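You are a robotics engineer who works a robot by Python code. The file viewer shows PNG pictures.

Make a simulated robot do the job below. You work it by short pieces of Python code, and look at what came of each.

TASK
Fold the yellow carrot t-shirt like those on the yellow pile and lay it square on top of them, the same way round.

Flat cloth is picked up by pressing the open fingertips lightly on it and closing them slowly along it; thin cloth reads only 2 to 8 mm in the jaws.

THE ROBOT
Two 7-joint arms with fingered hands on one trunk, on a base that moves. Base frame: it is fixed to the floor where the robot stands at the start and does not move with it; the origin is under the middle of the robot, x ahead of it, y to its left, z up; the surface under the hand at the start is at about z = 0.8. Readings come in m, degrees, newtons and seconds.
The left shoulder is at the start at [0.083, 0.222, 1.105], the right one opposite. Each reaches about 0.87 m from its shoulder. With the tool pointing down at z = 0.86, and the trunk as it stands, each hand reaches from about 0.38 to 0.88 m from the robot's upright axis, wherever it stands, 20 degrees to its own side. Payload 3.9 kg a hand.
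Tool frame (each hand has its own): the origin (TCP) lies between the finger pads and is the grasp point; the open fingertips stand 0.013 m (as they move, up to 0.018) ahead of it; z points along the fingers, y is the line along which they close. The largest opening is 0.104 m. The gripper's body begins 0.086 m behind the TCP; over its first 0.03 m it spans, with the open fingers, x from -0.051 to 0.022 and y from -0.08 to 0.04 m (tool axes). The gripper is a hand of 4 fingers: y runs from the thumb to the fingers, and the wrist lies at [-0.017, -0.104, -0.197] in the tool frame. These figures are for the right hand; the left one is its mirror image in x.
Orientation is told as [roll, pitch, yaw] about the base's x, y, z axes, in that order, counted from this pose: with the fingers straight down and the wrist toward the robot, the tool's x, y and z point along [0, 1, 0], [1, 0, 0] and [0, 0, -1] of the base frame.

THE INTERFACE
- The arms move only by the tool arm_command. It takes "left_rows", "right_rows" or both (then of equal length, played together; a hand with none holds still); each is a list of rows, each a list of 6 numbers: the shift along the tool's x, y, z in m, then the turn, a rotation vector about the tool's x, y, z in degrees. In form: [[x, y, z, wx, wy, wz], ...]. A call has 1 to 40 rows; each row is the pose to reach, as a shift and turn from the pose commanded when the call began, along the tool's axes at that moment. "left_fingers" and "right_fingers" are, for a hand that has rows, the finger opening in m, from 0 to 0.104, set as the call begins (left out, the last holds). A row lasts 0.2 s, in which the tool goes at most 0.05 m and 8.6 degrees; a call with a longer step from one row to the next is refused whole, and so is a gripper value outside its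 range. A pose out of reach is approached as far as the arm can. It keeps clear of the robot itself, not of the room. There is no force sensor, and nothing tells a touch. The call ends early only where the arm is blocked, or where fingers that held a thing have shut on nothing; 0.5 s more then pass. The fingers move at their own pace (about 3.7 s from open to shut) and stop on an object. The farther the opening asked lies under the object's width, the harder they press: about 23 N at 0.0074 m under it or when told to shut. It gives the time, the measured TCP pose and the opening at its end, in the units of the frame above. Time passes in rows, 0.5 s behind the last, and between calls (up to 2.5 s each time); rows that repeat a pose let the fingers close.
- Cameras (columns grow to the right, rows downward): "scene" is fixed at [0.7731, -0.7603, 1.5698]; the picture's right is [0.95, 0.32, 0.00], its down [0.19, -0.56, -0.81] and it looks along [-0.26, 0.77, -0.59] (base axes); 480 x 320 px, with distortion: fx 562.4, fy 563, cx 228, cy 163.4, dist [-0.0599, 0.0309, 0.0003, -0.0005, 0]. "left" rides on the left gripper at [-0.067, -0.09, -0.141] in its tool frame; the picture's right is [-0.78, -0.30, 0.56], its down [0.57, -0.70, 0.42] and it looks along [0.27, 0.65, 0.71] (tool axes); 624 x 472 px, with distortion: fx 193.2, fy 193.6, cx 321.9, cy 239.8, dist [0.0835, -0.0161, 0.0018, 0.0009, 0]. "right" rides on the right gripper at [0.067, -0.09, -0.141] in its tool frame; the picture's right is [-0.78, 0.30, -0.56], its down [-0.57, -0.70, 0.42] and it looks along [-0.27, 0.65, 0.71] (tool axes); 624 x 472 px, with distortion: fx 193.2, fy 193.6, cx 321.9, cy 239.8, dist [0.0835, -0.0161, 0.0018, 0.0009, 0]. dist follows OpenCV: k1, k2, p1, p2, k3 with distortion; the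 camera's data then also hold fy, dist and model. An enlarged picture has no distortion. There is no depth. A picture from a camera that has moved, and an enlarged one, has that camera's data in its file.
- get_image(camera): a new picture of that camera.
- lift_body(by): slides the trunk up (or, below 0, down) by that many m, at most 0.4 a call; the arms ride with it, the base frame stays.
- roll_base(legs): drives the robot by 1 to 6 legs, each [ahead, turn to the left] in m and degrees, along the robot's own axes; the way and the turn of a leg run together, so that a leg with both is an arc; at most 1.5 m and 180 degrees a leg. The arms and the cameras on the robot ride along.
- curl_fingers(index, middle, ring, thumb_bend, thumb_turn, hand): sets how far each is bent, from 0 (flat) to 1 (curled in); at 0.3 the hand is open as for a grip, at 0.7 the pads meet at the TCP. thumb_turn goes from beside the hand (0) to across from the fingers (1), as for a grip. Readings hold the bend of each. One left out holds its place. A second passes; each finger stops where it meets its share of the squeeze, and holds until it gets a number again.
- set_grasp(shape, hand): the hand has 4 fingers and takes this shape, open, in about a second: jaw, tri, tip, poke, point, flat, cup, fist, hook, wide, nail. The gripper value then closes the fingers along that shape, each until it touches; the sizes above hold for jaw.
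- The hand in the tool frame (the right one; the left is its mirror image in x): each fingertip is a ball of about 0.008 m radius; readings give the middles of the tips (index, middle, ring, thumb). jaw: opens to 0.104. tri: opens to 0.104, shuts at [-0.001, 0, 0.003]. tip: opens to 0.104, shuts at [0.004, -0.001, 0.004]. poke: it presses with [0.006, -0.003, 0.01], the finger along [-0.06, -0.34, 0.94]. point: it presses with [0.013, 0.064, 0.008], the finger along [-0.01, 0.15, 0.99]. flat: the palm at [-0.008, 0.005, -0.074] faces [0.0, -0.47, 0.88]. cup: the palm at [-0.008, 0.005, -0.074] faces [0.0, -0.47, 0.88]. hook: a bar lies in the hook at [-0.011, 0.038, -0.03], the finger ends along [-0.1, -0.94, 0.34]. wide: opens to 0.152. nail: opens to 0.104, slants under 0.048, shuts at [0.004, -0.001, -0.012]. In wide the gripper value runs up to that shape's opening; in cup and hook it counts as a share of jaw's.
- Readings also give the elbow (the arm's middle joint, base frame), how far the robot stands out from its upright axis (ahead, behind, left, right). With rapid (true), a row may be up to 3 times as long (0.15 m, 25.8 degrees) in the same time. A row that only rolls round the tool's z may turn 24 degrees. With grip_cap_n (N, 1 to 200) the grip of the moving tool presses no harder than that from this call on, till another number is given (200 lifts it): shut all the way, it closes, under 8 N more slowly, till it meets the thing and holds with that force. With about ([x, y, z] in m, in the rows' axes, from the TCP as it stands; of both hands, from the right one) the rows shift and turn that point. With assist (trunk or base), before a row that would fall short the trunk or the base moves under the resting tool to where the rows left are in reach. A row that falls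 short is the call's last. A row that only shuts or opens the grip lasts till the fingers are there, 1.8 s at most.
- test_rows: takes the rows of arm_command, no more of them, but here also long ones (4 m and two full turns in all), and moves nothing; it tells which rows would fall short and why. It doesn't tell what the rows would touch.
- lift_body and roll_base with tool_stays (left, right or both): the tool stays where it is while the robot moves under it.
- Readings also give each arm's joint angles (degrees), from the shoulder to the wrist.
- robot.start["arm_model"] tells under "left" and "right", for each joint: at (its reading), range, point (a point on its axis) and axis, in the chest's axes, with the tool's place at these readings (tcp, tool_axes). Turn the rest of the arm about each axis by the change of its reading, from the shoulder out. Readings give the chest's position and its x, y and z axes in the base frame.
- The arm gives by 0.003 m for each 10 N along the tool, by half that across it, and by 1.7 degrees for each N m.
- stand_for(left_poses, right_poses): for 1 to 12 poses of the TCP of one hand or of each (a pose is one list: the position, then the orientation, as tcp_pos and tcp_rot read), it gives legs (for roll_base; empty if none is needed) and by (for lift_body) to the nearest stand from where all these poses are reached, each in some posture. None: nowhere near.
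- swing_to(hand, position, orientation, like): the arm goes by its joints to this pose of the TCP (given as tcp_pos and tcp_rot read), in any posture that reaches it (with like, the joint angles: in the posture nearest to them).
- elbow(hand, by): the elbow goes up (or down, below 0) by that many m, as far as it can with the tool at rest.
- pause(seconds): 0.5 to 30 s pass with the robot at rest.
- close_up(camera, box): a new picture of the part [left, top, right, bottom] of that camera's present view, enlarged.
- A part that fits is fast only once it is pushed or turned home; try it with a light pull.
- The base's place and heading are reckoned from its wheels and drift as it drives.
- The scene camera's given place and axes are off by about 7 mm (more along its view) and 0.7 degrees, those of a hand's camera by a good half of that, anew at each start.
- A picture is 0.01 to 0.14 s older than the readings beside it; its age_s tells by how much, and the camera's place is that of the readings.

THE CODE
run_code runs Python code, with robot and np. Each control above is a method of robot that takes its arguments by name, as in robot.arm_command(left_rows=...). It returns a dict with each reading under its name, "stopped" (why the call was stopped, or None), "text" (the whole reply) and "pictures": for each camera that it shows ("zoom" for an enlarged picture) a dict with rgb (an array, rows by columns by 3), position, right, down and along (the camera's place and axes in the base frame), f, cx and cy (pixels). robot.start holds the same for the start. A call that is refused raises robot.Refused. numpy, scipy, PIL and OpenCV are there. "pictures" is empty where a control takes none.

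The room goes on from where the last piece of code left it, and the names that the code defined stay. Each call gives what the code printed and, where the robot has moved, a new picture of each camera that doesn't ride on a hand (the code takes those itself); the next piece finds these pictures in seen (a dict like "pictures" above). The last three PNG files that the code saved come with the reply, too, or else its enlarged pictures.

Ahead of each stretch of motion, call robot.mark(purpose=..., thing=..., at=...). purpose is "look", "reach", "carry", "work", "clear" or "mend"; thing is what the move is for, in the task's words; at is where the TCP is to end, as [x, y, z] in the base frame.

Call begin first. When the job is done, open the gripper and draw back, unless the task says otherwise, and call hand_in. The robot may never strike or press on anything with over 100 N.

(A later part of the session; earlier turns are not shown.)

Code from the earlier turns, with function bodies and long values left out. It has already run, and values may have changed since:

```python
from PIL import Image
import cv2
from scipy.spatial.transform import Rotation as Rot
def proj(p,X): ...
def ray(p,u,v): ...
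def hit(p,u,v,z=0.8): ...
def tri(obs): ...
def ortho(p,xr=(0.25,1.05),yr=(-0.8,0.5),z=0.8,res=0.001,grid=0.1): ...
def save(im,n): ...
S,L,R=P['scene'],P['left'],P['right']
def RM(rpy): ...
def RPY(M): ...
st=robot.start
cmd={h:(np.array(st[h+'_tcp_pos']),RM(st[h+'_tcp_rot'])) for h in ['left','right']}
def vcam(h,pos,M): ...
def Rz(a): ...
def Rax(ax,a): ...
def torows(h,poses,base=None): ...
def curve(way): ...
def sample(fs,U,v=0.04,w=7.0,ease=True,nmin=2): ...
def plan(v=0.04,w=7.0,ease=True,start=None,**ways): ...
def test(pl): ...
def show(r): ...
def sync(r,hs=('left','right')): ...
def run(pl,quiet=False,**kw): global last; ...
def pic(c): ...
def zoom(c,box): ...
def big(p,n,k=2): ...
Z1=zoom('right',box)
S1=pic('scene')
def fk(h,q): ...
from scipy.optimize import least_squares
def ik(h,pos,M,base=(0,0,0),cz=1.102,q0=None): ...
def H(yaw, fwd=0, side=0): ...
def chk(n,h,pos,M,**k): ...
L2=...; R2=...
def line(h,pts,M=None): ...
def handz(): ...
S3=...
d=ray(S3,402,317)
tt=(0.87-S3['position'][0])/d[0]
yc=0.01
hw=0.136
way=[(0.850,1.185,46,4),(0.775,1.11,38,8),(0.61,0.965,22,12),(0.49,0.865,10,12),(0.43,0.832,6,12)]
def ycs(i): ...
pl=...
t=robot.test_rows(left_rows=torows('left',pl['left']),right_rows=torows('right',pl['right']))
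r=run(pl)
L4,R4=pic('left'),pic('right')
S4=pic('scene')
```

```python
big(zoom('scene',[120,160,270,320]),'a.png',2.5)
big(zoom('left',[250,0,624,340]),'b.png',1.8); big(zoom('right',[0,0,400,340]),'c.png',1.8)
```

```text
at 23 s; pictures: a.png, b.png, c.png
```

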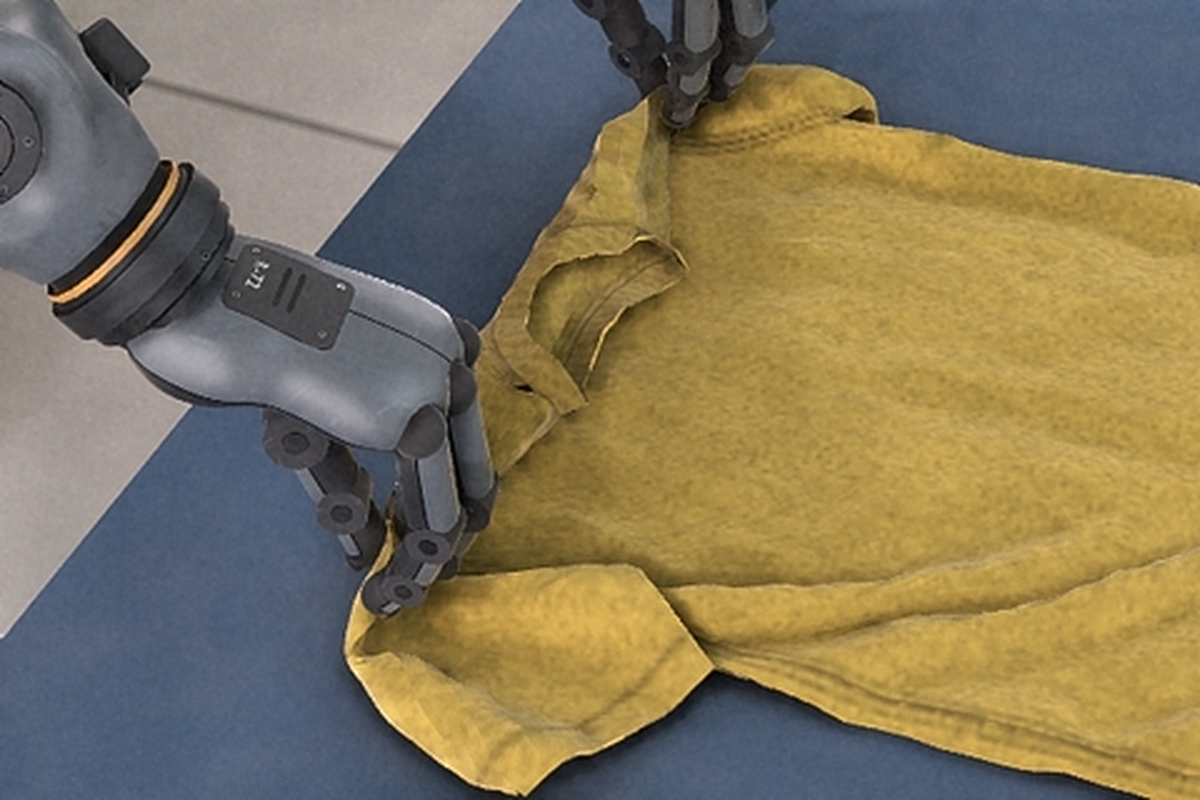

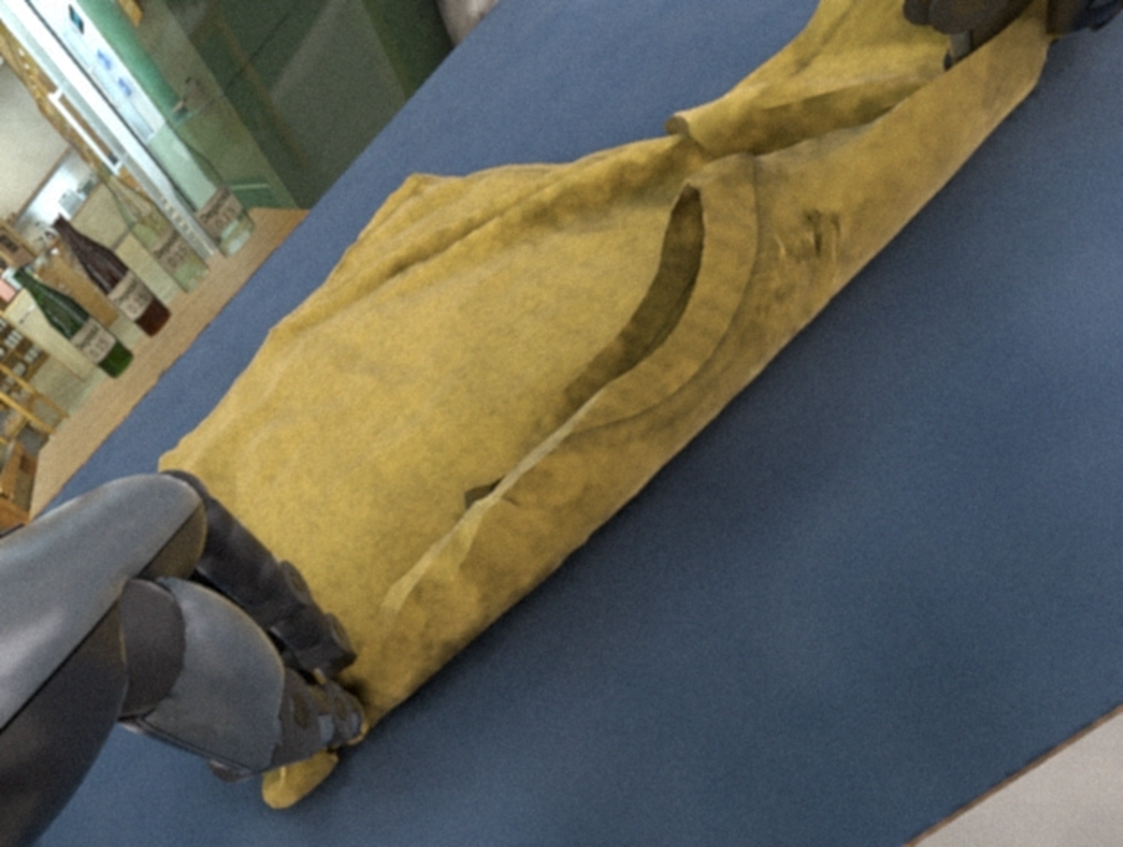

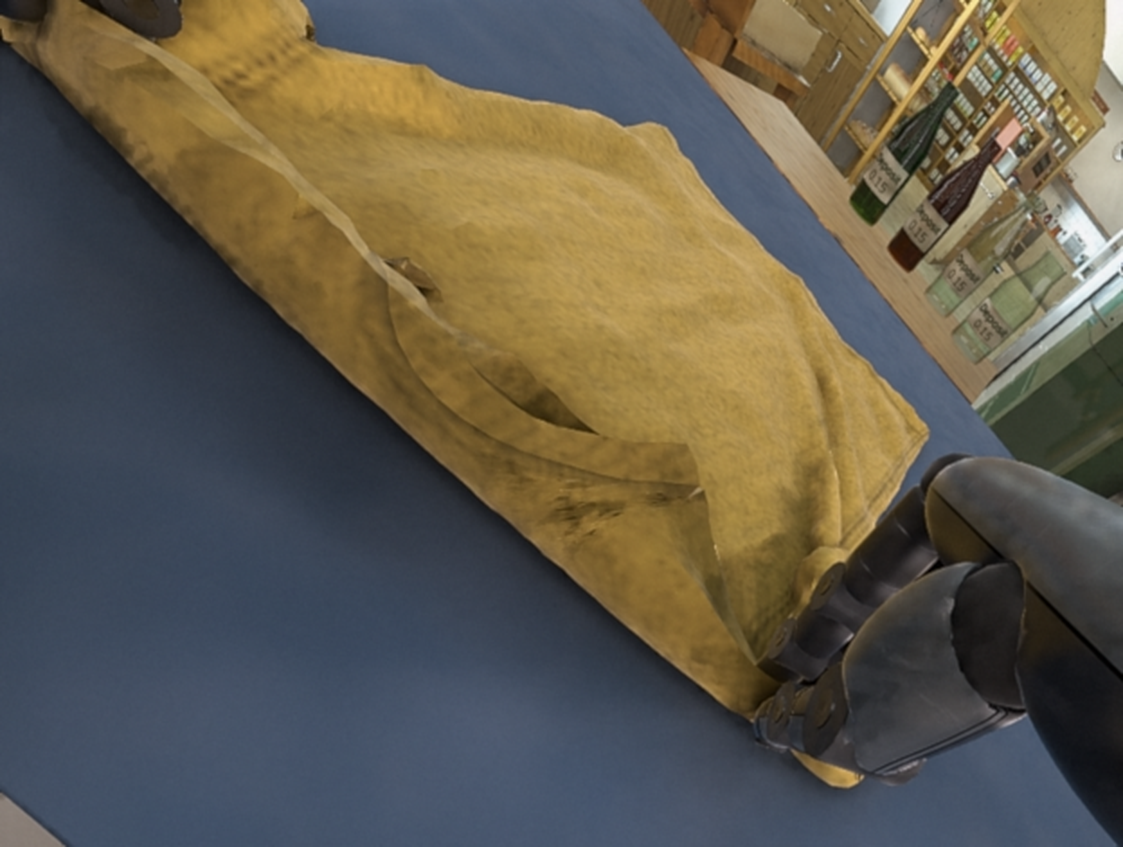

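```python
for cz in (1.16,1.22,1.27):
    print('cz',cz)
    chk('near','left',[0.38,0.146,0.83],H(-12,0),cz=cz)
    chk('collar','left',[0.35,0.065,0.82],H(-25,-10),cz=cz)
    chk('hem','left',[0.745,0.03,0.82],H(-85,20),cz=cz)
    chk('hem','right',[0.745,0.15,0.82],H(80,25),cz=cz)
    chk('slv','right',[0.45,0.24,0.82],H(80,0),cz=cz)
    chk('slv','left',[0.45,-0.05,0.82],H(-90,0),cz=cz)
    chk('half end','left',[0.76,0.065,0.83],H(0,0),cz=cz)
```

```text
cz 1.16
near                  left   err   0.1 q [-29 -12 -29 141 -17 -81 -10] elb [-0.04  0.14  0.9 ] wr [0.28 0.18 1.03]
collar                left   err   0.0 q [ -8  24 -43 141   5 -91  25] elb [0.05 0.32 0.89] wr [0.3  0.12 1.03]
hem                   left   err   0.0 q [ 61  19 -42  49  77 -55 -69] elb [0.35 0.24 1.05] wr [0.68 0.14 1.01]
hem                   right  err   6.6 q [ 78  -5 -66  21  90 -32 -60] elb [ 0.34 -0.1   1.09] wr [0.65 0.04 1.  ]
slv                   right  err   0.0 q [ 55   8 -67  88  51 -59   4] elb [ 0.32 -0.19  1.  ] wr [0.45 0.13 1.02]
slv                   left   err   0.0 q [ 37  34 -52 113  65 -68 -22] elb [0.27 0.34 0.97] wr [0.47 0.05 1.02]
half end              left   err   0.0 q [ 60  20 -56  56  33 -59  51] elb [0.35 0.25 1.04] wr [0.66 0.08 1.03]
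cz 1.22
near                  left   err   0.0 q [ -1  62 -53 138  -2 -63  64] elb [0.08 0.47 1.06] wr [0.28 0.18 1.03]
collar                left   err   0.0 q [ 11  53 -63 137  12 -70  55] elb [0.14 0.43 1.03] wr [0.3  0.12 1.03]
hem                   left   err   0.1 q [ 64   9 -36  28  78 -51 -84] elb [0.35 0.19 1.11] wr [0.68 0.14 1.01]
hem                   right  err  21.9 q [ 72  -6 -70  21  91 -24 -61] elb [ 0.33 -0.1   1.13] wr [0.63 0.04 1.  ]
slv                   right  err   0.0 q [ 51   5 -71  81  49 -52   0] elb [ 0.31 -0.19  1.04] wr [0.45 0.13 1.02]
slv                   left   err   0.0 q [ 34  32 -56 107  62 -62 -27] elb [0.26 0.34 1.02] wr [0.47 0.05 1.02]
half end              left   err   0.0 q [ 59  15 -59  46  31 -50  52] elb [0.34 0.23 1.09] wr [0.66 0.08 1.03]
cz 1.27
near                  left   err   0.0 q [ -3  58 -56 130  -7 -57  65] elb [0.07 0.45 1.09] wr [0.28 0.18 1.03]
collar                left   err   0.0 q [  9  50 -65 128   8 -64  54] elb [0.12 0.42 1.07] wr [0.3  0.12 1.03]
hem                   left   err  12.6 q [ 64   7 -46  21  91 -42 -91] elb [0.35 0.18 1.16] wr [0.67 0.13 1.01]
hem                   right  err  38.9 q [ 68  -7 -75  21  91 -17 -60] elb [ 0.32 -0.11  1.15] wr [0.61 0.03 1.  ]
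slv                   right  err   0.0 q [ 49   2 -73  73  49 -46  -3] elb [ 0.3  -0.18  1.08] wr [0.45 0.13 1.02]
slv                   left   err   0.0 q [ 33  30 -59 100  61 -57 -31] elb [0.25 0.33 1.06] wr [0.47 0.05 1.02]
half end              left   err   0.0 q [ 61   8 -67  30  37 -40  51] elb [0.34 0.19 1.14] wr [0.66 0.08 1.03]
at 23 s; pictures: none, as the robot has not moved
```

```python
robot.mark(purpose='clear',thing='yellow carrot t-shirt',at=[0.38,-0.13,0.92])
r=robot.lift_body(by=0.09,tool_stays='both'); last=r; show(r); sync(r)
def seq(h,sy,dz):
    y=cmd[h][0][1]; M=cmd[h][1]
    pts=[(0.427,0.829),(0.422,0.827),(0.416,0.826),(0.410,0.826),(0.404,0.826),(0.396,0.826),(0.386,0.826),(0.374,0.827),(0.363,0.832),(0.358,0.85),(0.362,0.88),(0.372,0.905),(0.378,0.915)]
    return [(np.array([x,y,z+dz]),Rax([0,1,0],min(1,i/8)*14)@M) for i,(x,z) in enumerate(pts)]
pl={'left':seq('left',1,0),'right':seq('right',-1,0.004)}
t=robot.test_rows(left_rows=torows('left',pl['left']),right_rows=torows('right',pl['right'])); print(t['text'])
```

```text
left [0.4302 0.1458 0.8305] [1.2, -5.9, -12.2] w 0.0 err mm [ 0.2 -0.2 -1.5] J [-17.9, 19.4, -29.7, 133.5, -6.7, -68.1, 19.8]
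right [ 0.4297 -0.1255  0.8349] [-1.1, -5.8, 11.7] w 0.0 err mm [-0.3  0.5 -1.1] J [-13.0, 26.2, -35.6, 133.5, -8.2, -69.9, 30.5]
stopped: None | clock 25.3 | chest [0.0002, -0.0001, 1.1918] | base [0.0, 0.0041, -0.1]
left hand would fall short: row 12 (row 12: the arm would meet the robot's body; short by 0.028 m and 0.0 degrees; another posture of the arm reaches the last pose; with assist the robot looks for a place from which the rows are in reach)
left fingertips at the last pose, as now bent (base frame): [[0.381, 0.138, 0.91], [0.385, 0.155, 0.909], [0.383, 0.174, 0.914], [0.37, 0.149, 0.913]]
right fingertips at the last pose, as now bent (base frame): [[0.378, -0.119, 0.915], [0.384, -0.136, 0.912], [0.384, -0.154, 0.918], [0.366, -0.13, 0.917]]
at 25 s; pictures: scene
```

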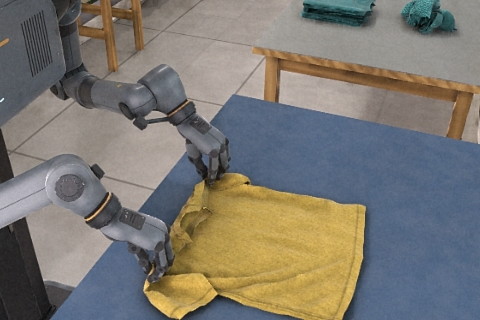

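```python
def seq(h,sy,dz):
    y=cmd[h][0][1]; M=cmd[h][1]
    pts=[(0.427,0.829,0),(0.422,0.827,0),(0.416,0.826,0),(0.410,0.826,0),(0.404,0.826,0),(0.396,0.826,0),(0.386,0.826,0),(0.374,0.827,0),(0.365,0.833,0.002),(0.366,0.852,0.012),(0.385,0.885,0.032),(0.41,0.915,0.052),(0.42,0.925,0.06)]
    return [(np.array([x,y+sy*dy,z+dz]),Rax([0,1,0],min(1,i/8)*14)@M) for i,(x,z,dy) in enumerate(pts)]
pl={'left':seq('left',1,0),'right':seq('right',-1,0.004)}
t=robot.test_rows(left_rows=torows('left',pl['left']),right_rows=torows('right',pl['right'])); print(t['text'])
def look(xr=(0.28,0.85),yr=(-0.3,0.32),z=0.808,box=[80,110,440,320]):
    global Lc,Rc,Sc,Zc
    Lc,Rc,Sc=pic('left'),pic('right'),pic('scene'); Zc=zoom('scene',box)
    save(np.hstack([Lc['rgb'],Rc['rgb']]),'a.png'); big(Zc,'b.png',2.4)
    save(np.hstack([ortho(p,xr,yr,z=z,res=(yr[1]-yr[0])/520,grid=0.1) for p in (Lc,Zc,Rc)]),'c.png')
if 'every row is in reach' in t['text']:
    r=run(pl,left_fingers=0.04,right_fingers=0.04); look()
```

```text
every row is in reach
left fingertips at the last pose, as now bent (base frame): [[0.423, 0.198, 0.92], [0.427, 0.216, 0.919], [0.425, 0.234, 0.924], [0.412, 0.209, 0.923]]
right fingertips at the last pose, as now bent (base frame): [[0.42, -0.178, 0.926], [0.426, -0.195, 0.923], [0.426, -0.214, 0.928], [0.408, -0.19, 0.927]]
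left [0.4197 0.2064 0.9256] [-1.6, 7.8, -12.1] w 0.0406 err mm [-0.3  0.6  0.6] J [-2.4, 14.3, -11.1, 141.7, 14.1, -106.1, 11.0]
right [ 0.4203 -0.1855  0.93  ] [1.6, 7.7, 12.3] w 0.0394 err mm [0.3 0.  1. ] J [-0.8, 12.9, -14.8, 141.5, 11.0, -107.3, 12.8]
stopped: None | clock 28.5 | chest [0.0002, -0.0001, 1.1914] | base [-0.0001, 0.0041, -0.1]
at 29 s; pictures: scene, a.png, b.png, c.png
```

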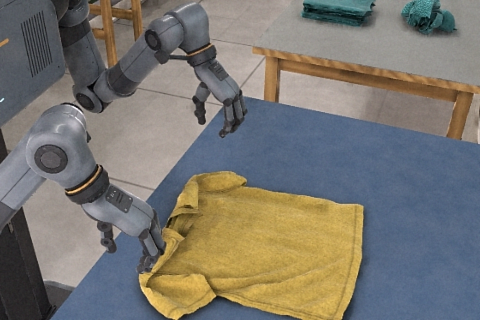

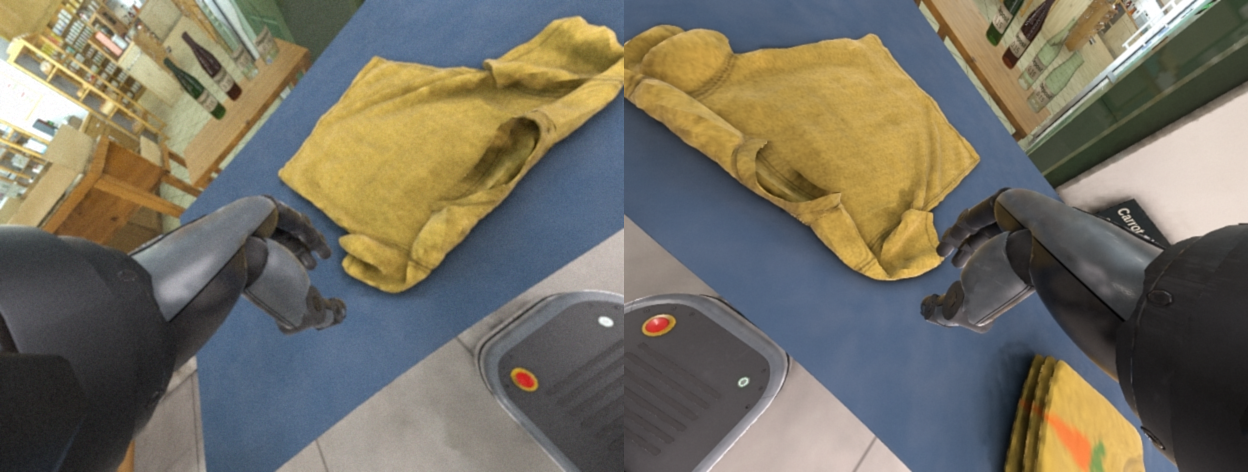

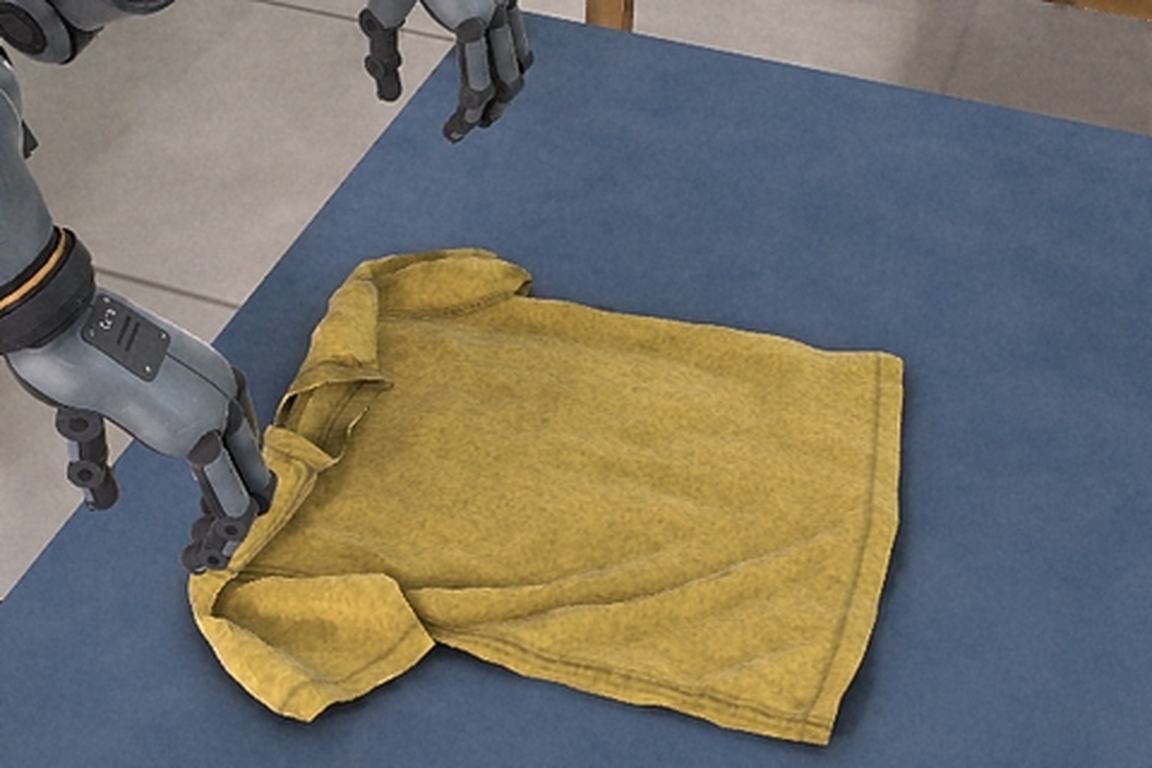

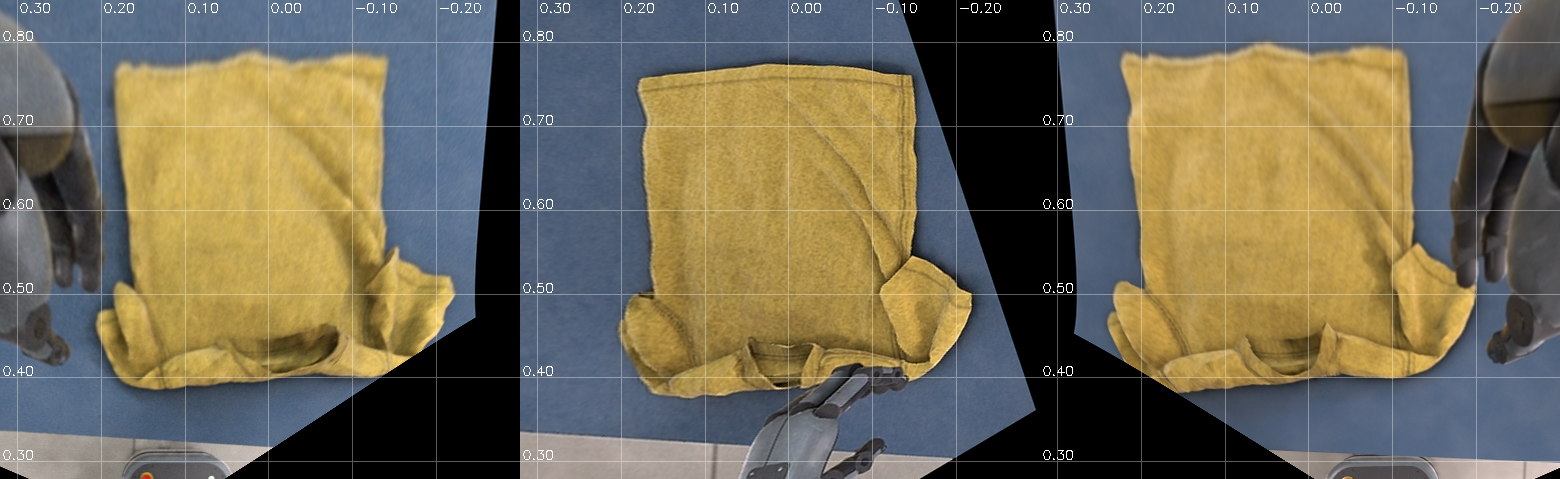

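```python
def tips(h,r=None):
    r=r or last; return np.array(r[h+'_tcp_pos'])+np.array(r[h+'_fingertips'])@RM(r[h+'_tcp_rot']).T
def overlay(p,X,rad=0.008,col=(255,0,0)):
    im=np.ascontiguousarray(p['rgb']).copy()
    for x in X:
        u,v=proj(p,x); d=(x-p['position'])@p['along']
        cv2.circle(im,(int(round(u)),int(round(v))),max(2,int(round(rad*p['f']/d))),col,1,cv2.LINE_AA)
    return im
a=zoom('left',[270,225,380,345]); b=zoom('right',[264,225,374,345])
save(np.hstack([overlay(a,tips('left')),overlay(b,tips('right'))]),'a.png')
ZL=zoom('left',[325,180,485,310]); ZR=zoom('right',[190,175,335,300])
save(np.array(Image.fromarray(np.hstack([ZL['rgb'],ZR['rgb']])).resize((1560,589),Image.LANCZOS)),'b.png')
a=zoom('scene',[160,155,260,220]); b=zoom('scene',[125,250,230,320]); c=zoom('right',[0,10,150,130]); d=zoom('left',[470,5,624,125])
save(np.vstack([np.hstack([cv2.resize(a['rgb'],(708,471)),cv2.resize(b['rgb'],(708,471))]),np.hstack([cv2.resize(c['rgb'],(708,535)),cv2.resize(d['rgb'],(708,535))])]),'c.png')
```

```text
at 29 s; pictures: a.png, b.png, c.png
```

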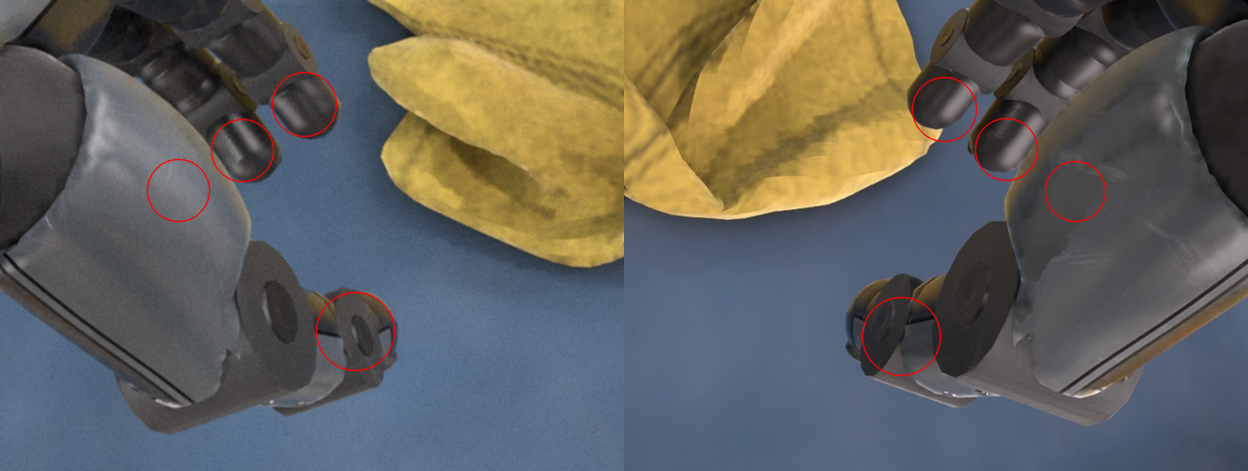

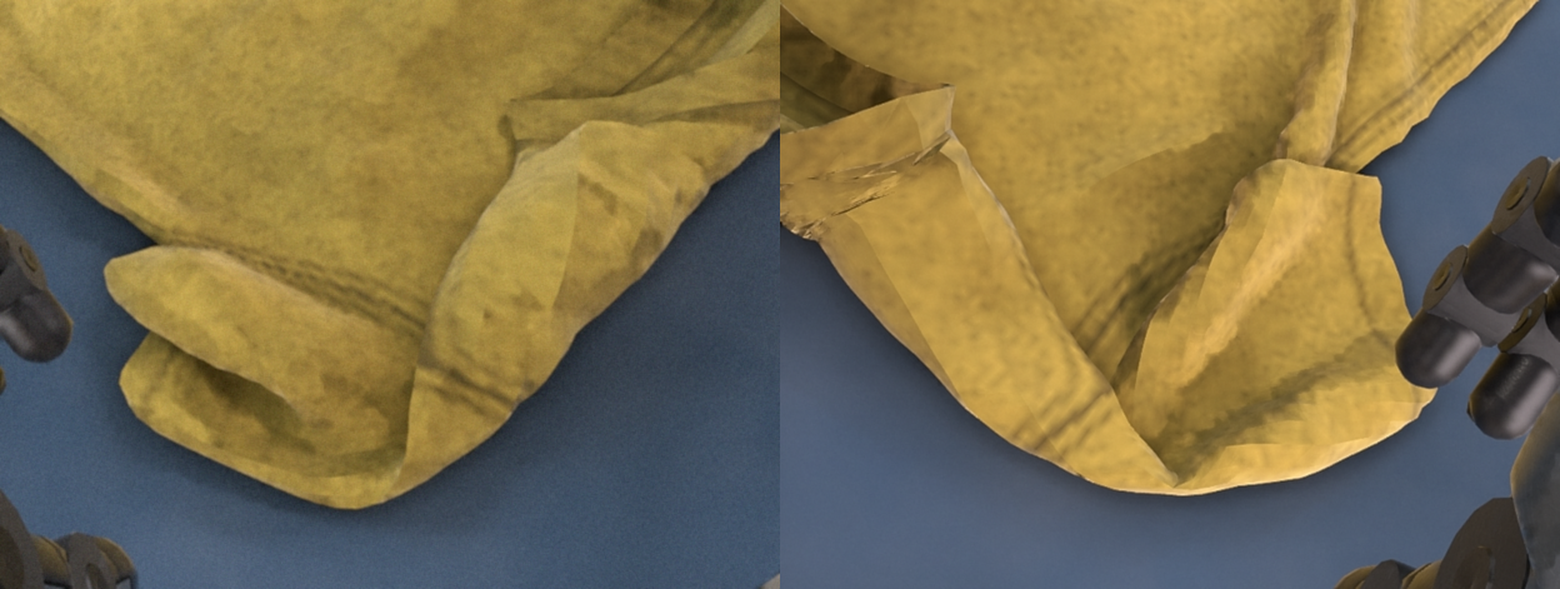

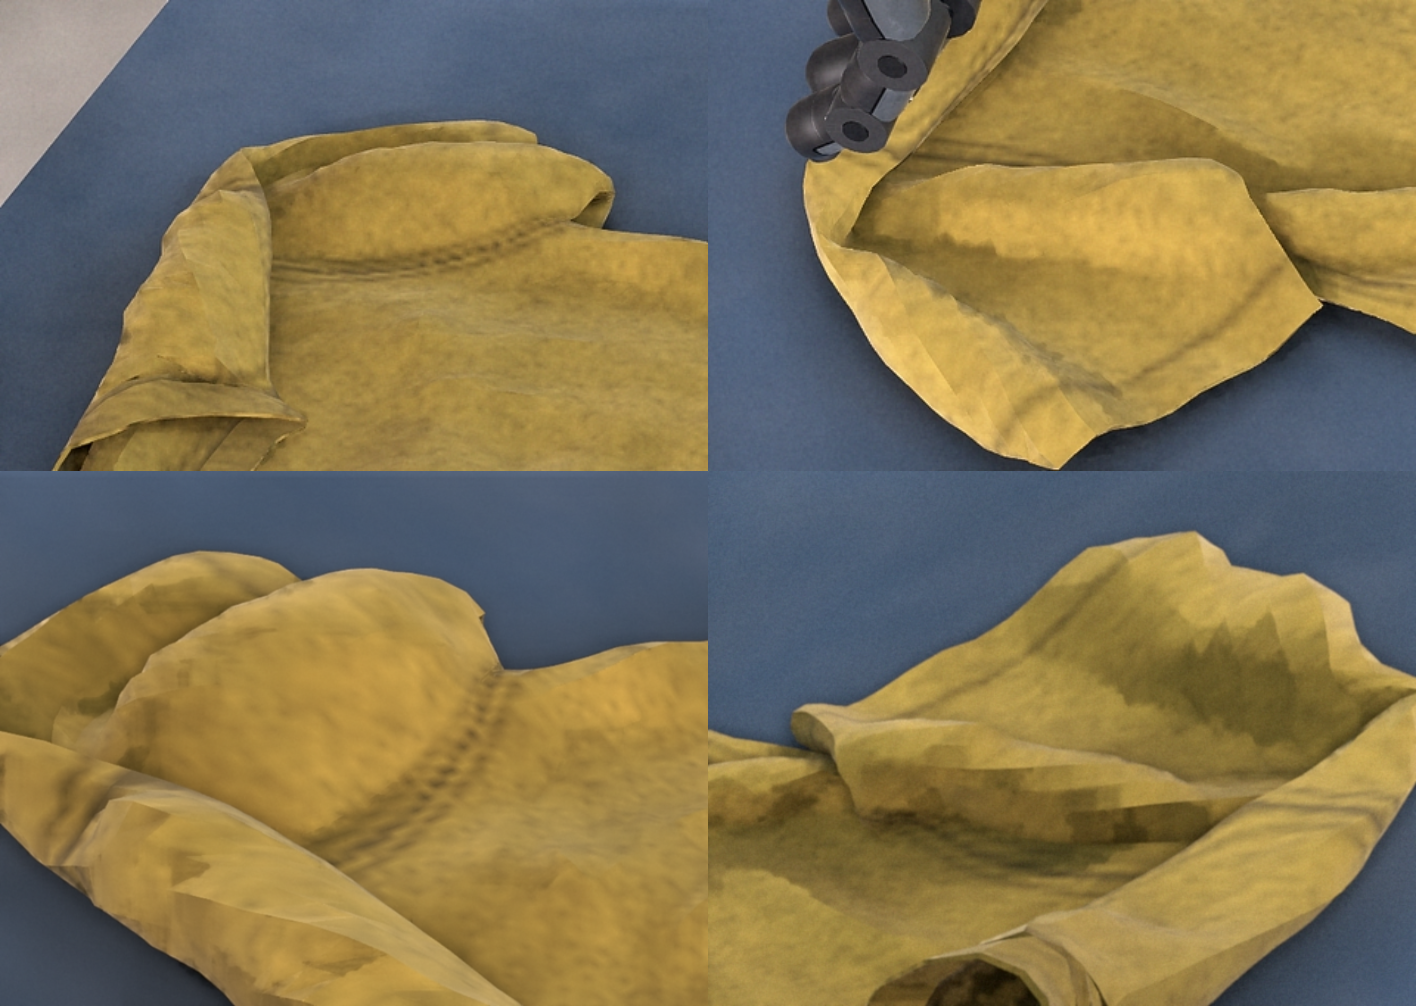

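```python
o={'neck tip L':[(Zc,392/2.4,384/2.4),(ZL,513/1.25,100/1.25)],
'neck tip R':[(Zc,340/2.4,460/2.4),(ZR,175/1.25,87/1.25),(Lc,540,110)],
'seam L':[(a,270*480/708,192*320/471),(ZL,418/1.25,368/1.25)],
'seam R':[(ZR,325/1.25,378/1.25),(d,(1280-708)*624/708,(800-471)*471/535)],
'armpit L':[(a,572*480/708,221*320/471),(ZL,158/1.25,245/1.25),(c,500*624/708,(670-471)*471/535)],
'cuff bot R':[(b,(1322-708)*480/708,303*320/471),(ZR,600/1.25,178/1.25)],
'slv L peak':[(a,612*480/708,188*320/471),(ZL,105/1.25,262/1.25)],
'hem L':[(Zc,902/2.4,357/2.4),(Lc,279,175),(Rc,872-624,33)],
'hem R':[(Zc,828/2.4,744/2.4),(Lc,375,57),(Rc,980-624,158)]}
for k,v in o.items(): print(k,*[np.round(q,4) for q in tri(v)])
save(np.hstack([ortho(ZL,(0.35,0.55),(0.0,0.24),z=0.815,res=0.00033,grid=0.02),ortho(ZR,(0.35,0.55),(-0.22,0.02),z=0.822,res=0.00033,grid=0.02)]),'a.png')
print(last['left_elbow'],last['right_elbow'])
```

```text
neck tip L [0.4496 0.0512 0.8053] [0.003 0.003]
neck tip R [ 0.4435 -0.0517  0.8435] [0.0146 0.0139 0.0165]
seam L [0.4074 0.133  0.8191] [0.0019 0.0019]
seam R [ 0.4221 -0.1193  0.8297] [0.0028 0.0028]
armpit L [0.4941 0.1616 0.8214] [0.0109 0.0018 0.0116]
cuff bot R [ 0.5505 -0.1379  0.8105] [0.0097 0.0097]
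slv L peak [0.5055 0.1753 0.8158] [0.0037 0.0037]
hem L [0.7523 0.1862 0.8161] [0.0124 0.0062 0.0174]
hem R [ 0.7652 -0.1292  0.812 ] [0.0158 0.0032 0.0167]
[0.086, 0.289, 0.907] [0.0949, -0.2799, 0.9061]
at 29 s; pictures: a.png
```

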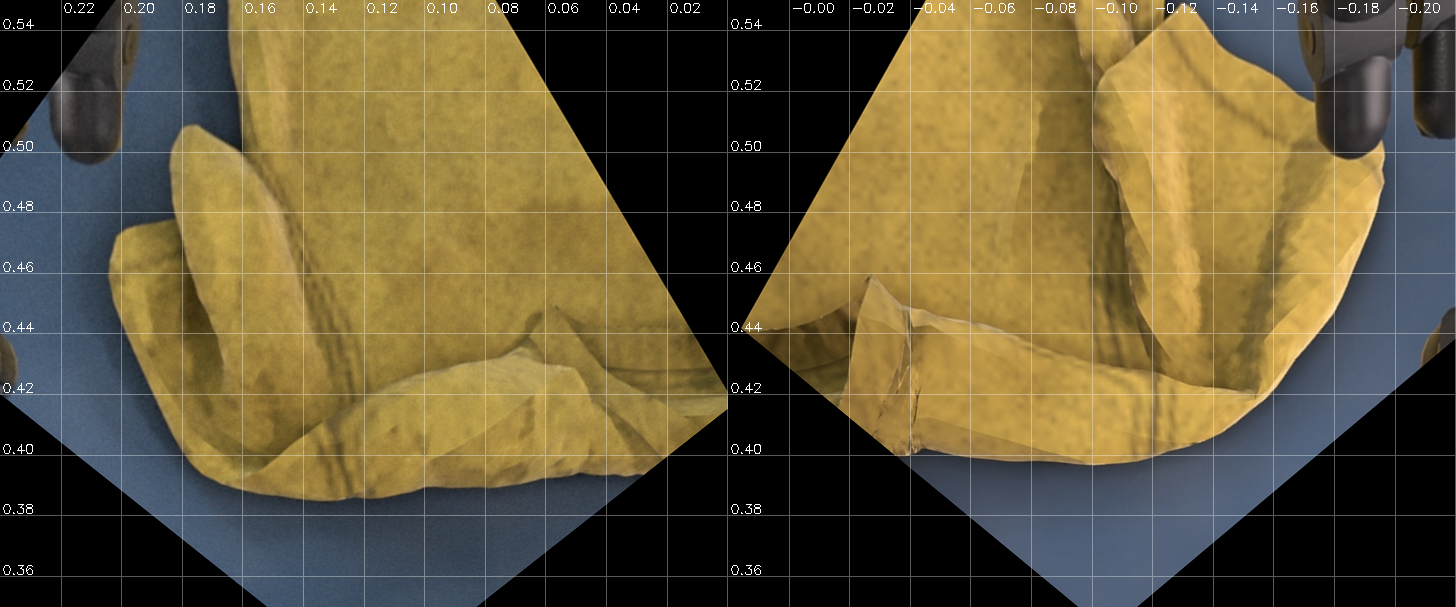

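```python
sa=zoom('scene',[170,70,270,150]); sb=zoom('scene',[85,205,185,285])
save(np.hstack([overlay(sa,tips('left')),overlay(sb,tips('right'))]),'a.png')
print(Rc['position'],Lc['position'],tips('right'))
save(np.hstack([ortho(p,(0.24,1.05),(-0.7,0.3),z=0.80,res=0.0013,grid=0.1) for p in (Rc,R)]),'b.png')
```

```text
[ 0.3383 -0.1385  1.0841] [0.3389 0.1599 1.0792] [[ 0.44448837 -0.17080447  0.92270385]
 [ 0.45000296 -0.19047037  0.92186614]
 [ 0.45409566 -0.21147567  0.92506257]
 [ 0.39178289 -0.19205839  0.9315239 ]]
at 29 s; pictures: a.png, b.png
```

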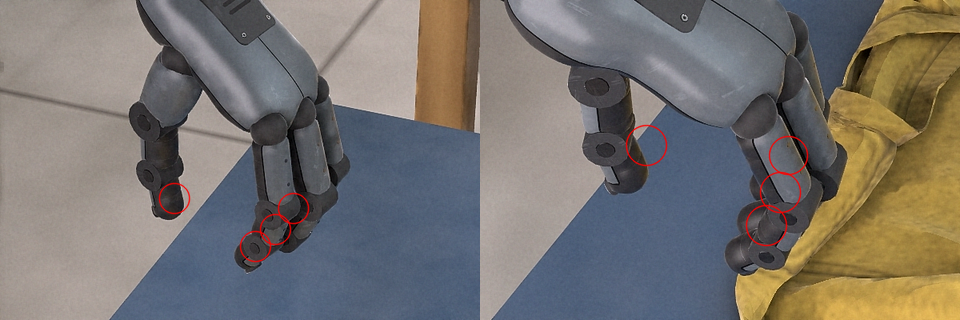

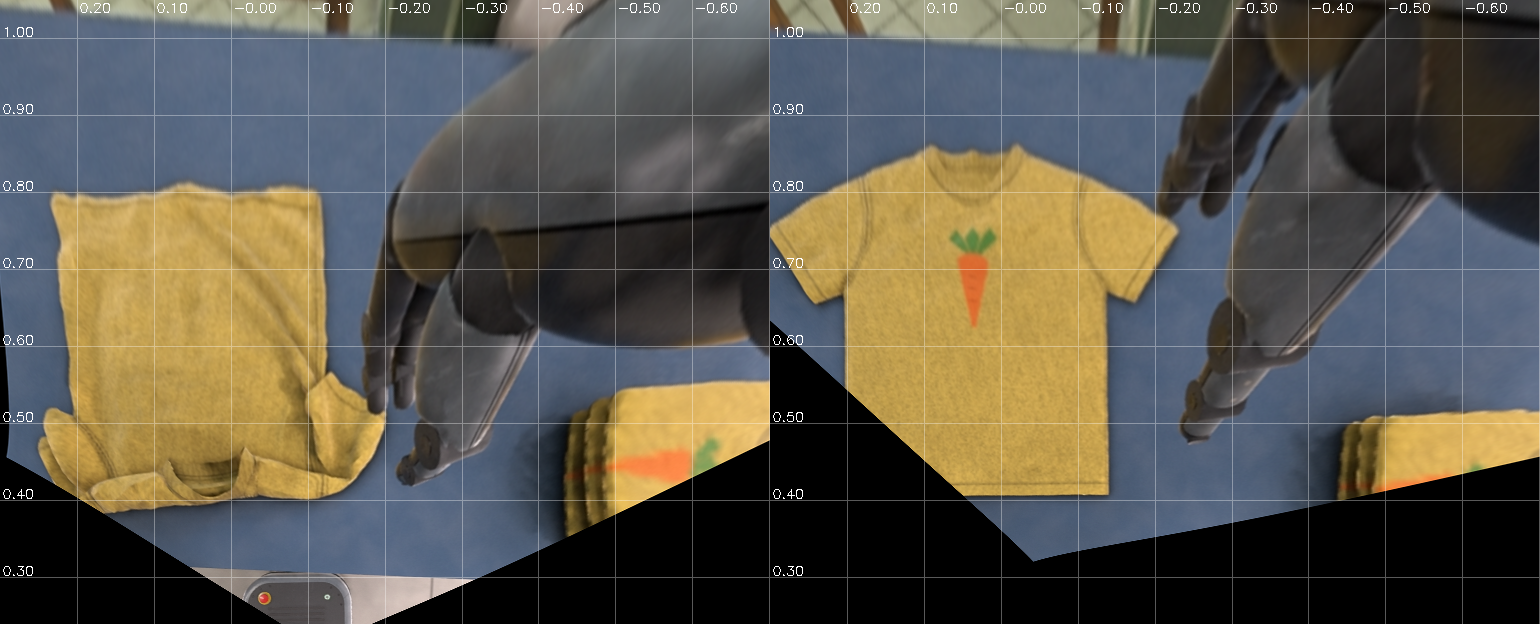

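```python
def prep(p,xr,yr,z):
    im=ortho(p,xr,yr,z=z,res=0.001,grid=0).astype(np.float32)
    valid=(im.sum(2)>0).astype(np.uint8)
    lg=np.log(im+8); hp=cv2.GaussianBlur(lg,(0,0),1.6)-cv2.GaussianBlur(lg,(0,0),9)
    yel=((im[...,0]>im[...,2]*1.5)&(im[...,0]>90))|((im[...,1]>im[...,2]*1.4)&(im[...,1]>90))
    blue=(im[...,2]>im[...,0]*1.3)&(im[...,2]>70)
    return hp,cv2.erode(valid,np.ones((9,9))),yel,blue
def match(pa,pb,xr,yr,z,step=22,hs=20,sr=34,th=0.7):
    A,va,ya,ba=prep(pa,xr,yr,z); B,vb,yb,bb=prep(pb,xr,yr,z); out=[]
    for i in range(hs+sr,A.shape[0]-hs-sr,step):
        for j in range(hs+sr,A.shape[1]-hs-sr,step):
            s=np.s_[i-hs:i+hs+1,j-hs:j+hs+1]
            if not va[s].all() or ya[s].mean()<0.25 or (ya[s]|ba[s]).mean()<0.8: continue
            m=cv2.matchTemplate(B[i-hs-sr:i+hs+sr+1,j-hs-sr:j+hs+sr+1],A[s],cv2.TM_CCOEFF_NORMED)
            k,l=np.unravel_index(m.argmax(),m.shape)
            if m[k,l]<th or min(k,l)<5 or max(k,l)>2*sr-5: continue
            m2=m.copy(); m2[k-4:k+5,l-4:l+5]=-1
            if m[k,l]-m2.max()<0.07: continue
            i2,j2=i+k-sr,j+l-sr
            if not vb[i2-hs:i2+hs+1,j2-hs:j2+hs+1].all(): continue
            fi=i2+0.5*(m[k-1,l]-m[k+1,l])/(m[k-1,l]-2*m[k,l]+m[k+1,l]); fj=j2+0.5*(m[k,l-1]-m[k,l+1])/(m[k,l-1]-2*m[k,l]+m[k,l+1])
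            out.append((ray(pa,*proj(pa,[xr[1]-i*.001,yr[1]-j*.001,z])),ray(pb,*proj(pb,[xr[1]-fi*.001,yr[1]-fj*.001,z]))))
    return np.array(out)
V={} # name: (pic, cam, q, chestz)
V['S']=(S1,'scene',None,0); V['Zc']=(Zc,'scene',None,0)
V['L']=(L,'left',st['left_joint angles'],1.102); V['R']=(R,'right',st['right_joint angles'],1.102)
V['R1']=(Z1,'right',[68.8,85.2,-47.0,98.1,73.9,-109.4,20.4],1.102)
V['L2']=(L2,'left',[62.9,29.6,-47.7,58.3,41.0,-62.9,37.7],1.102); V['R2']=(R2,'right',[69.3,28.4,-59.9,56.9,46.7,-60.2,46.0],1.102)
V['Lc']=(Lc,'left',last['left_joint angles'],1.191); V['Rc']=(Rc,'right',last['right_joint angles'],1.191)
MT=[]
for a_,b_ in [('S','L'),('S','R'),('L','R'),('L','L2'),('R','R2'),('L2','R2'),('S','L2'),('S','R2')]:
    m=match(V[a_][0],V[b_][0],(0.33,0.94),(-0.32,0.37),0.808); MT.append((a_,b_,m,'flat')); print(a_,b_,len(m))
for a_,b_ in [('Zc','Lc'),('Zc','Rc'),('Lc','Rc')]:
    m=match(V[a_][0],V[b_][0],(0.31,0.86),(-0.3,0.29),0.815,step=16,th=0.62,sr=44); MT.append((a_,b_,m,'lumpy')); print(a_,b_,len(m))
for a_,b_ in [('R1','Rc')]:
    m=match(V[a_][0],V[b_][0],(0.27,0.57),(-0.72,-0.37),0.85,step=16,th=0.62); MT.append((a_,b_,m,'pile')); print(a_,b_,len(m))
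```

```text
S L 54
S R 157
L R 164
L L2 23
R R2 37
L2 R2 15
S L2 27
S R2 37
Zc Lc 14
Zc Rc 160
Lc Rc 116
R1 Rc 13
at 29 s; pictures: none, as the robot has not moved
```

```python
def delta(h,q,dq,chest):
    p0,M0,_=fk(h,q); p1,M1,_=fk(h,np.array(q)+dq); c=np.array(chest,float)
    D=M1@M0.T; return D,(p1+c)-D@(p0+c),p0+c,M0
def rv(v): return Rot.from_rotvec(np.radians(v)).as_matrix()
def camcorr(x,cam,q,chest,pos):
    # returns rotation D (on directions) and the corrected position
    if cam=='scene': return rv(x[29:32]),pos+x[26:29]*1e-3
    k=0 if cam=='left' else 13
    D,t,p0,M0=delta(cam,q,x[k:k+7],chest)
    return D@M0@rv(x[k+10:k+13])@M0.T, D@(pos+M0@x[k+7:k+10]*1e-3)+t
tipobs=[('left',3,sa,168,203),('left',0,sa,251,254),('right',3,sb,146,174),('right',2,sb,266,254)]
ha=zoom('left',[270,225,380,345]); hb=zoom('right',[264,225,374,345]); TP={h:tips(h) for h in ('left','right')}; rl=last
hobs=[('left',0,ha,306,106),('left',1,ha,244,151),('right',0,hb,940-624,97),('right',1,hb,1003-624,143)]
def res(x,verbose=False):
    C={n:camcorr(x,v[1],v[2],[0,0,v[3]],v[0]['position']) for n,v in V.items()}; out=[]
    for a_,b_,m,kind in MT:
        if not len(m): continue
        da=m[:,0]@C[a_][0].T; db=m[:,1]@C[b_][0].T; oa,ob=C[a_][1],C[b_][1]
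        if kind=='flat':
            z=x[32]*1e-3+0.808
            e=((oa+da*((z-oa[2])/da[:,2])[:,None])-(ob+db*((z-ob[2])/db[:,2])[:,None]))[:,:2].ravel()*1e3/2.0
        else:
            n=np.cross(da,db); n/=np.linalg.norm(n,axis=1)[:,None]; e=n@(ob-oa)*1e3/1.2
            dd=(da*db).sum(1); w=ob-oa; s=((da@w)-dd*(db@w))/(1-dd**2); zz=oa[2]+s*da[:,2]
            if kind=='lumpy': e=np.r_[e,(zz-(x[32]*1e-3+0.810))*1e3/8]
            if verbose: print('   z',np.round(np.median(zz),4))
        if verbose: print(a_,b_,'med abs',np.round(np.median(np.abs(e)),2))
        out.append(e*min(1,np.sqrt(30/len(m))))
    for h,i,p,u,v in tipobs:
        k=0 if h=='left' else 13; D,t,_,_=delta(h,rl[h+'_joint angles'],x[k:k+7],[0,0,1.191]); X=D@TP[h][i]+t
        Dc,o=camcorr(x,'scene',None,None,p['position']); e=np.cross(X-o,Dc@ray(p,u,v))*1e3; out.append(e/1.5)
        if verbose: print('tip',h,np.round(e,1))
    for h,i,p,u,v in hobs:
        k=0 if h=='left' else 13; D,t,_,_=delta(h,rl[h+'_joint angles'],x[k:k+7],[0,0,1.191]); X=D@TP[h][i]+t
        Dc,o=camcorr(x,h,rl[h+'_joint angles'],[0,0,1.191],p['position']); e=np.cross(X-o,Dc@ray(p,u,v))*1e3; out.append(e/1.0)
    for h,q,zt,k in [('left',[61.8,28.0,-50.5,55.1,40.5,-58.2,38.9],0.8170,0),('right',[68.7,25.8,-62.5,52.1,46.6,-55.7,46.4],0.8225,13)]:
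        D,t,p0,_=delta(h,q,x[k:k+7],[0,0,1.102]); dz=(D@p0+t-p0)[2]
        out.append([((zt+dz-0.012)-(0.808+x[32]*1e-3-0.003))*1e3/1.5])
    sg=np.r_[[0.35]*7,[2.5]*3,[0.3]*3,[0.35]*7,[2.5]*3,[0.3]*3,[6]*3,[0.5]*3,5]
    out.append(x/sg)
    return np.concatenate([np.ravel(o) for o in out])
s=least_squares(res,np.zeros(33),loss='soft_l1',f_scale=1.0); XC=s.x; res(XC,True)
np.set_printoptions(suppress=True,linewidth=200)
print(np.round(XC[:13],2),np.round(XC[13:26],2),np.round(XC[26:],2),sep='\n')
for n,v in V.items():
    if v[1]!='scene':
        k=0 if v[1]=='left' else 13; D,t,p0,_=delta(v[1],v[2],XC[k:k+7],[0,0,v[3]]); print(n,'tcp off mm',np.round((D@p0+t-p0)*1e3,1),np.round(Rot.from_matrix(D).as_rotvec(degrees=True),2))
```

```text
S L med abs 0.53
S R med abs 0.32
L R med abs 0.22
L L2 med abs 0.29
R R2 med abs 0.36
L2 R2 med abs 0.34
S L2 med abs 0.35
S R2 med abs 0.41
   z 0.8146
Zc Lc med abs 0.57
   z 0.8118
Zc Rc med abs 0.22
   z 0.8132
Lc Rc med abs 0.19
   z 0.8582
R1 Rc med abs 0.39
tip left [ 1.4 -0.8 -2. ]
tip left [ 0.2 -1.9 -2.9]
tip right [ 0.2 -0.5 -0.5]
tip right [ 1.3 -0.3 -0.9]
[ 0.35  0.2   0.04 -0.18  0.32 -0.28  0.01 -0.47 -2.2  -2.88 -0.02 -0.21  0.08]
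[-0.79  0.1   0.49  0.24 -1.2   0.1  -0.26 -1.57 -0.98  0.8   0.2  -0.35  0.01]
[-7.33  3.83  5.52 -0.08 -0.35 -0.47  3.13]
L tcp off mm [0.3 1.5 1.7] [0.21 0.09 0.2 ]
R tcp off mm [ 1.7 -4.1  0.6] [-0.21 -0.86 -0.49]
R1 tcp off mm [ 0.  -4.1 -0.5] [-0.94 -0.3  -0.08]
L2 tcp off mm [0.8 2.3 3.2] [-0.04  0.07  0.32]
R2 tcp off mm [-0.  -4.5 -3.7] [-0.58 -0.29  0.05]
Lc tcp off mm [ 0.6 -0.   0.4] [ 0.13  0.19 -0.24]
Rc tcp off mm [-1.6 -8.6 -1.6] [-0.88 -0.09 -1.29]
at 29 s; pictures: 075_zoom.png, 076_zoom.png
```

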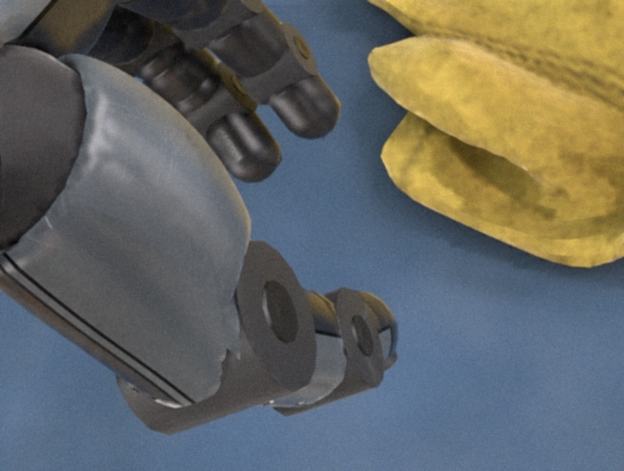

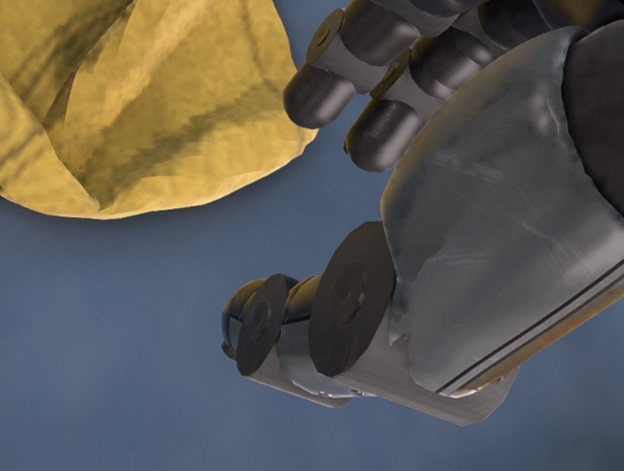

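```python
def chestT(r):
    B=np.array(r['chest axes']).T; return B,np.array(r['chest position'])
def dworld(h,q,r):
    k=0 if h=='left' else 13; B,c=chestT(r)
    p0,M0,_=fk(h,q); p1,M1,_=fk(h,np.array(q)+XC[k:k+7])
    D=B@M1@M0.T@B.T; return D,(B@p1+c)-D@(B@p0+c),B@M0
def fix(p,cam,r=None):
    r=r or last; o=dict(p)
    if cam=='scene': Dd=rv(XC[29:32]); pos=p['position']+XC[26:29]*1e-3
    else:
        k=0 if cam=='left' else 13; D,t,M0=dworld(cam,r[cam+'_joint angles'],r)
        Dd=D@M0@rv(XC[k+10:k+13])@M0.T; pos=D@(p['position']+M0@XC[k+7:k+10]*1e-3)+t
    o['position']=pos
    for n in ('right','down','along'): o[n]=Dd@p[n]
    return o
def cpic(c): return fix(pic(c),c)
def czoom(c,box): return fix(zoom(c,box),c)
def true(h,r=None):
    r=r or last; D,t,_=dworld(h,r[h+'_joint angles'],r); return D@np.array(r[h+'_tcp_pos'])+t, D@RM(r[h+'_tcp_rot'])
def ttips(h):
    p,M=true(h); return p+np.array(last[h+'_fingertips'])@M.T
def W(h,pos,M,q0=None):
    B,c=chestT(last); hd=np.degrees(np.arctan2(B[1,0],B[0,0]))
    q,e,_=ik(h,pos,M,base=(c[0],c[1],hd),cz=c[2],q0=q0 if q0 is not None else last[h+'_joint angles'])
    D,t,_=dworld(h,q,last); return D.T@(np.array(pos,float)-t),D.T@M
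def WW(h,l): return [W(h,p,M) for p,M in l]
def zat(c,X,pad=8):
    p=pic(c); uv=proj(fix(p,c),np.array(X,float)); Hh,Ww=p['rgb'].shape[:2]
    return czoom(c,[max(0,uv[:,0].min()-pad),max(0,uv[:,1].min()-pad),min(Ww,uv[:,0].max()+pad),min(Hh,uv[:,1].max()+pad)])
def look(xr=(0.28,0.85),yr=(-0.3,0.32),z=0.812,box=[80,110,440,320],grid=0.1):
    global Lc,Rc,Sc,Zc
    Lc,Rc,Sc=cpic('left'),cpic('right'),cpic('scene'); Zc=czoom('scene',box)
    save(np.hstack([Lc['rgb'],Rc['rgb']]),'a.png'); big(Zc,'b.png',2.4)
    save(np.hstack([ortho(p,xr,yr,z=z,res=(yr[1]-yr[0])/520,grid=grid) for p in (Lc,Zc,Rc)]),'c.png')
    for h in ('left','right'): print(h,'true',np.round(true(h)[0],4))
def ok(pl):
    n=len(next(iter(pl.values()))); idx=range(n) if n<=40 else np.linspace(0,n-1,40).round().astype(int)
    t=robot.test_rows(**{h+'_rows':torows(h,[q[i] for i in idx]) for h,q in pl.items()})
    g='every row is in reach' in t['text']; print(n,'rows', 'ok' if g else t['text']); return g
fL,fR,fZ,fZL,fZR,fLc,fRc=fix(a,'scene'),fix(b,'scene'),fix(Zc,'scene'),fix(ZL,'left'),fix(ZR,'right'),fix(Lc,'left'),fix(Rc,'right')
fc,fd=fix(c,'right'),fix(d,'left')
o={'neck tip L':[(fZ,392/2.4,384/2.4),(fZL,513/1.25,100/1.25)],
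'neck tip R':[(fZ,340/2.4,460/2.4),(fZR,175/1.25,87/1.25),(fLc,540,110)],
'seam L':[(fL,270*480/708,192*320/471),(fZL,418/1.25,368/1.25)],
'seam R':[(fZR,325/1.25,378/1.25),(fd,(1280-708)*624/708,(800-471)*471/535)],
'armpit L':[(fL,572*480/708,221*320/471),(fZL,158/1.25,245/1.25),(fc,500*624/708,(670-471)*471/535)],
'cuff bot R':[(fR,(1322-708)*480/708,303*320/471),(fZR,600/1.25,178/1.25)],
'hem L':[(fZ,902/2.4,357/2.4),(fLc,279,175),(fRc,872-624,33)],
'hem R':[(fZ,828/2.4,744/2.4),(fLc,375,57),(fRc,980-624,158)]}
for k,v in o.items(): print(k,*[np.round(q,4) for q in tri(v)])
save(np.hstack([ortho(fZL,(0.35,0.55),(0.0,0.24),z=0.82,res=0.00033,grid=0.02),ortho(fZR,(0.35,0.55),(-0.24,0.0),z=0.825,res=0.00033,grid=0.02)]),'a.png')
```

```text
neck tip L [0.4509 0.0523 0.8092] [0.0013 0.0013]
neck tip R [ 0.4445 -0.0577  0.8443] [0.0155 0.0045 0.018 ]
seam L [0.4093 0.1343 0.8225] [0.0025 0.0025]
seam R [ 0.4222 -0.1327  0.8223] [0.0026 0.0026]
armpit L [0.4997 0.1597 0.8149] [0.0012 0.0008 0.0006]
cuff bot R [ 0.5498 -0.147   0.817 ] [0.0005 0.0005]
hem L [0.7605 0.1807 0.8116] [0.0019 0.0032 0.0025]
hem R [ 0.7662 -0.1384  0.8134] [0.0044 0.0009 0.0036]
at 29 s; pictures: a.png
```

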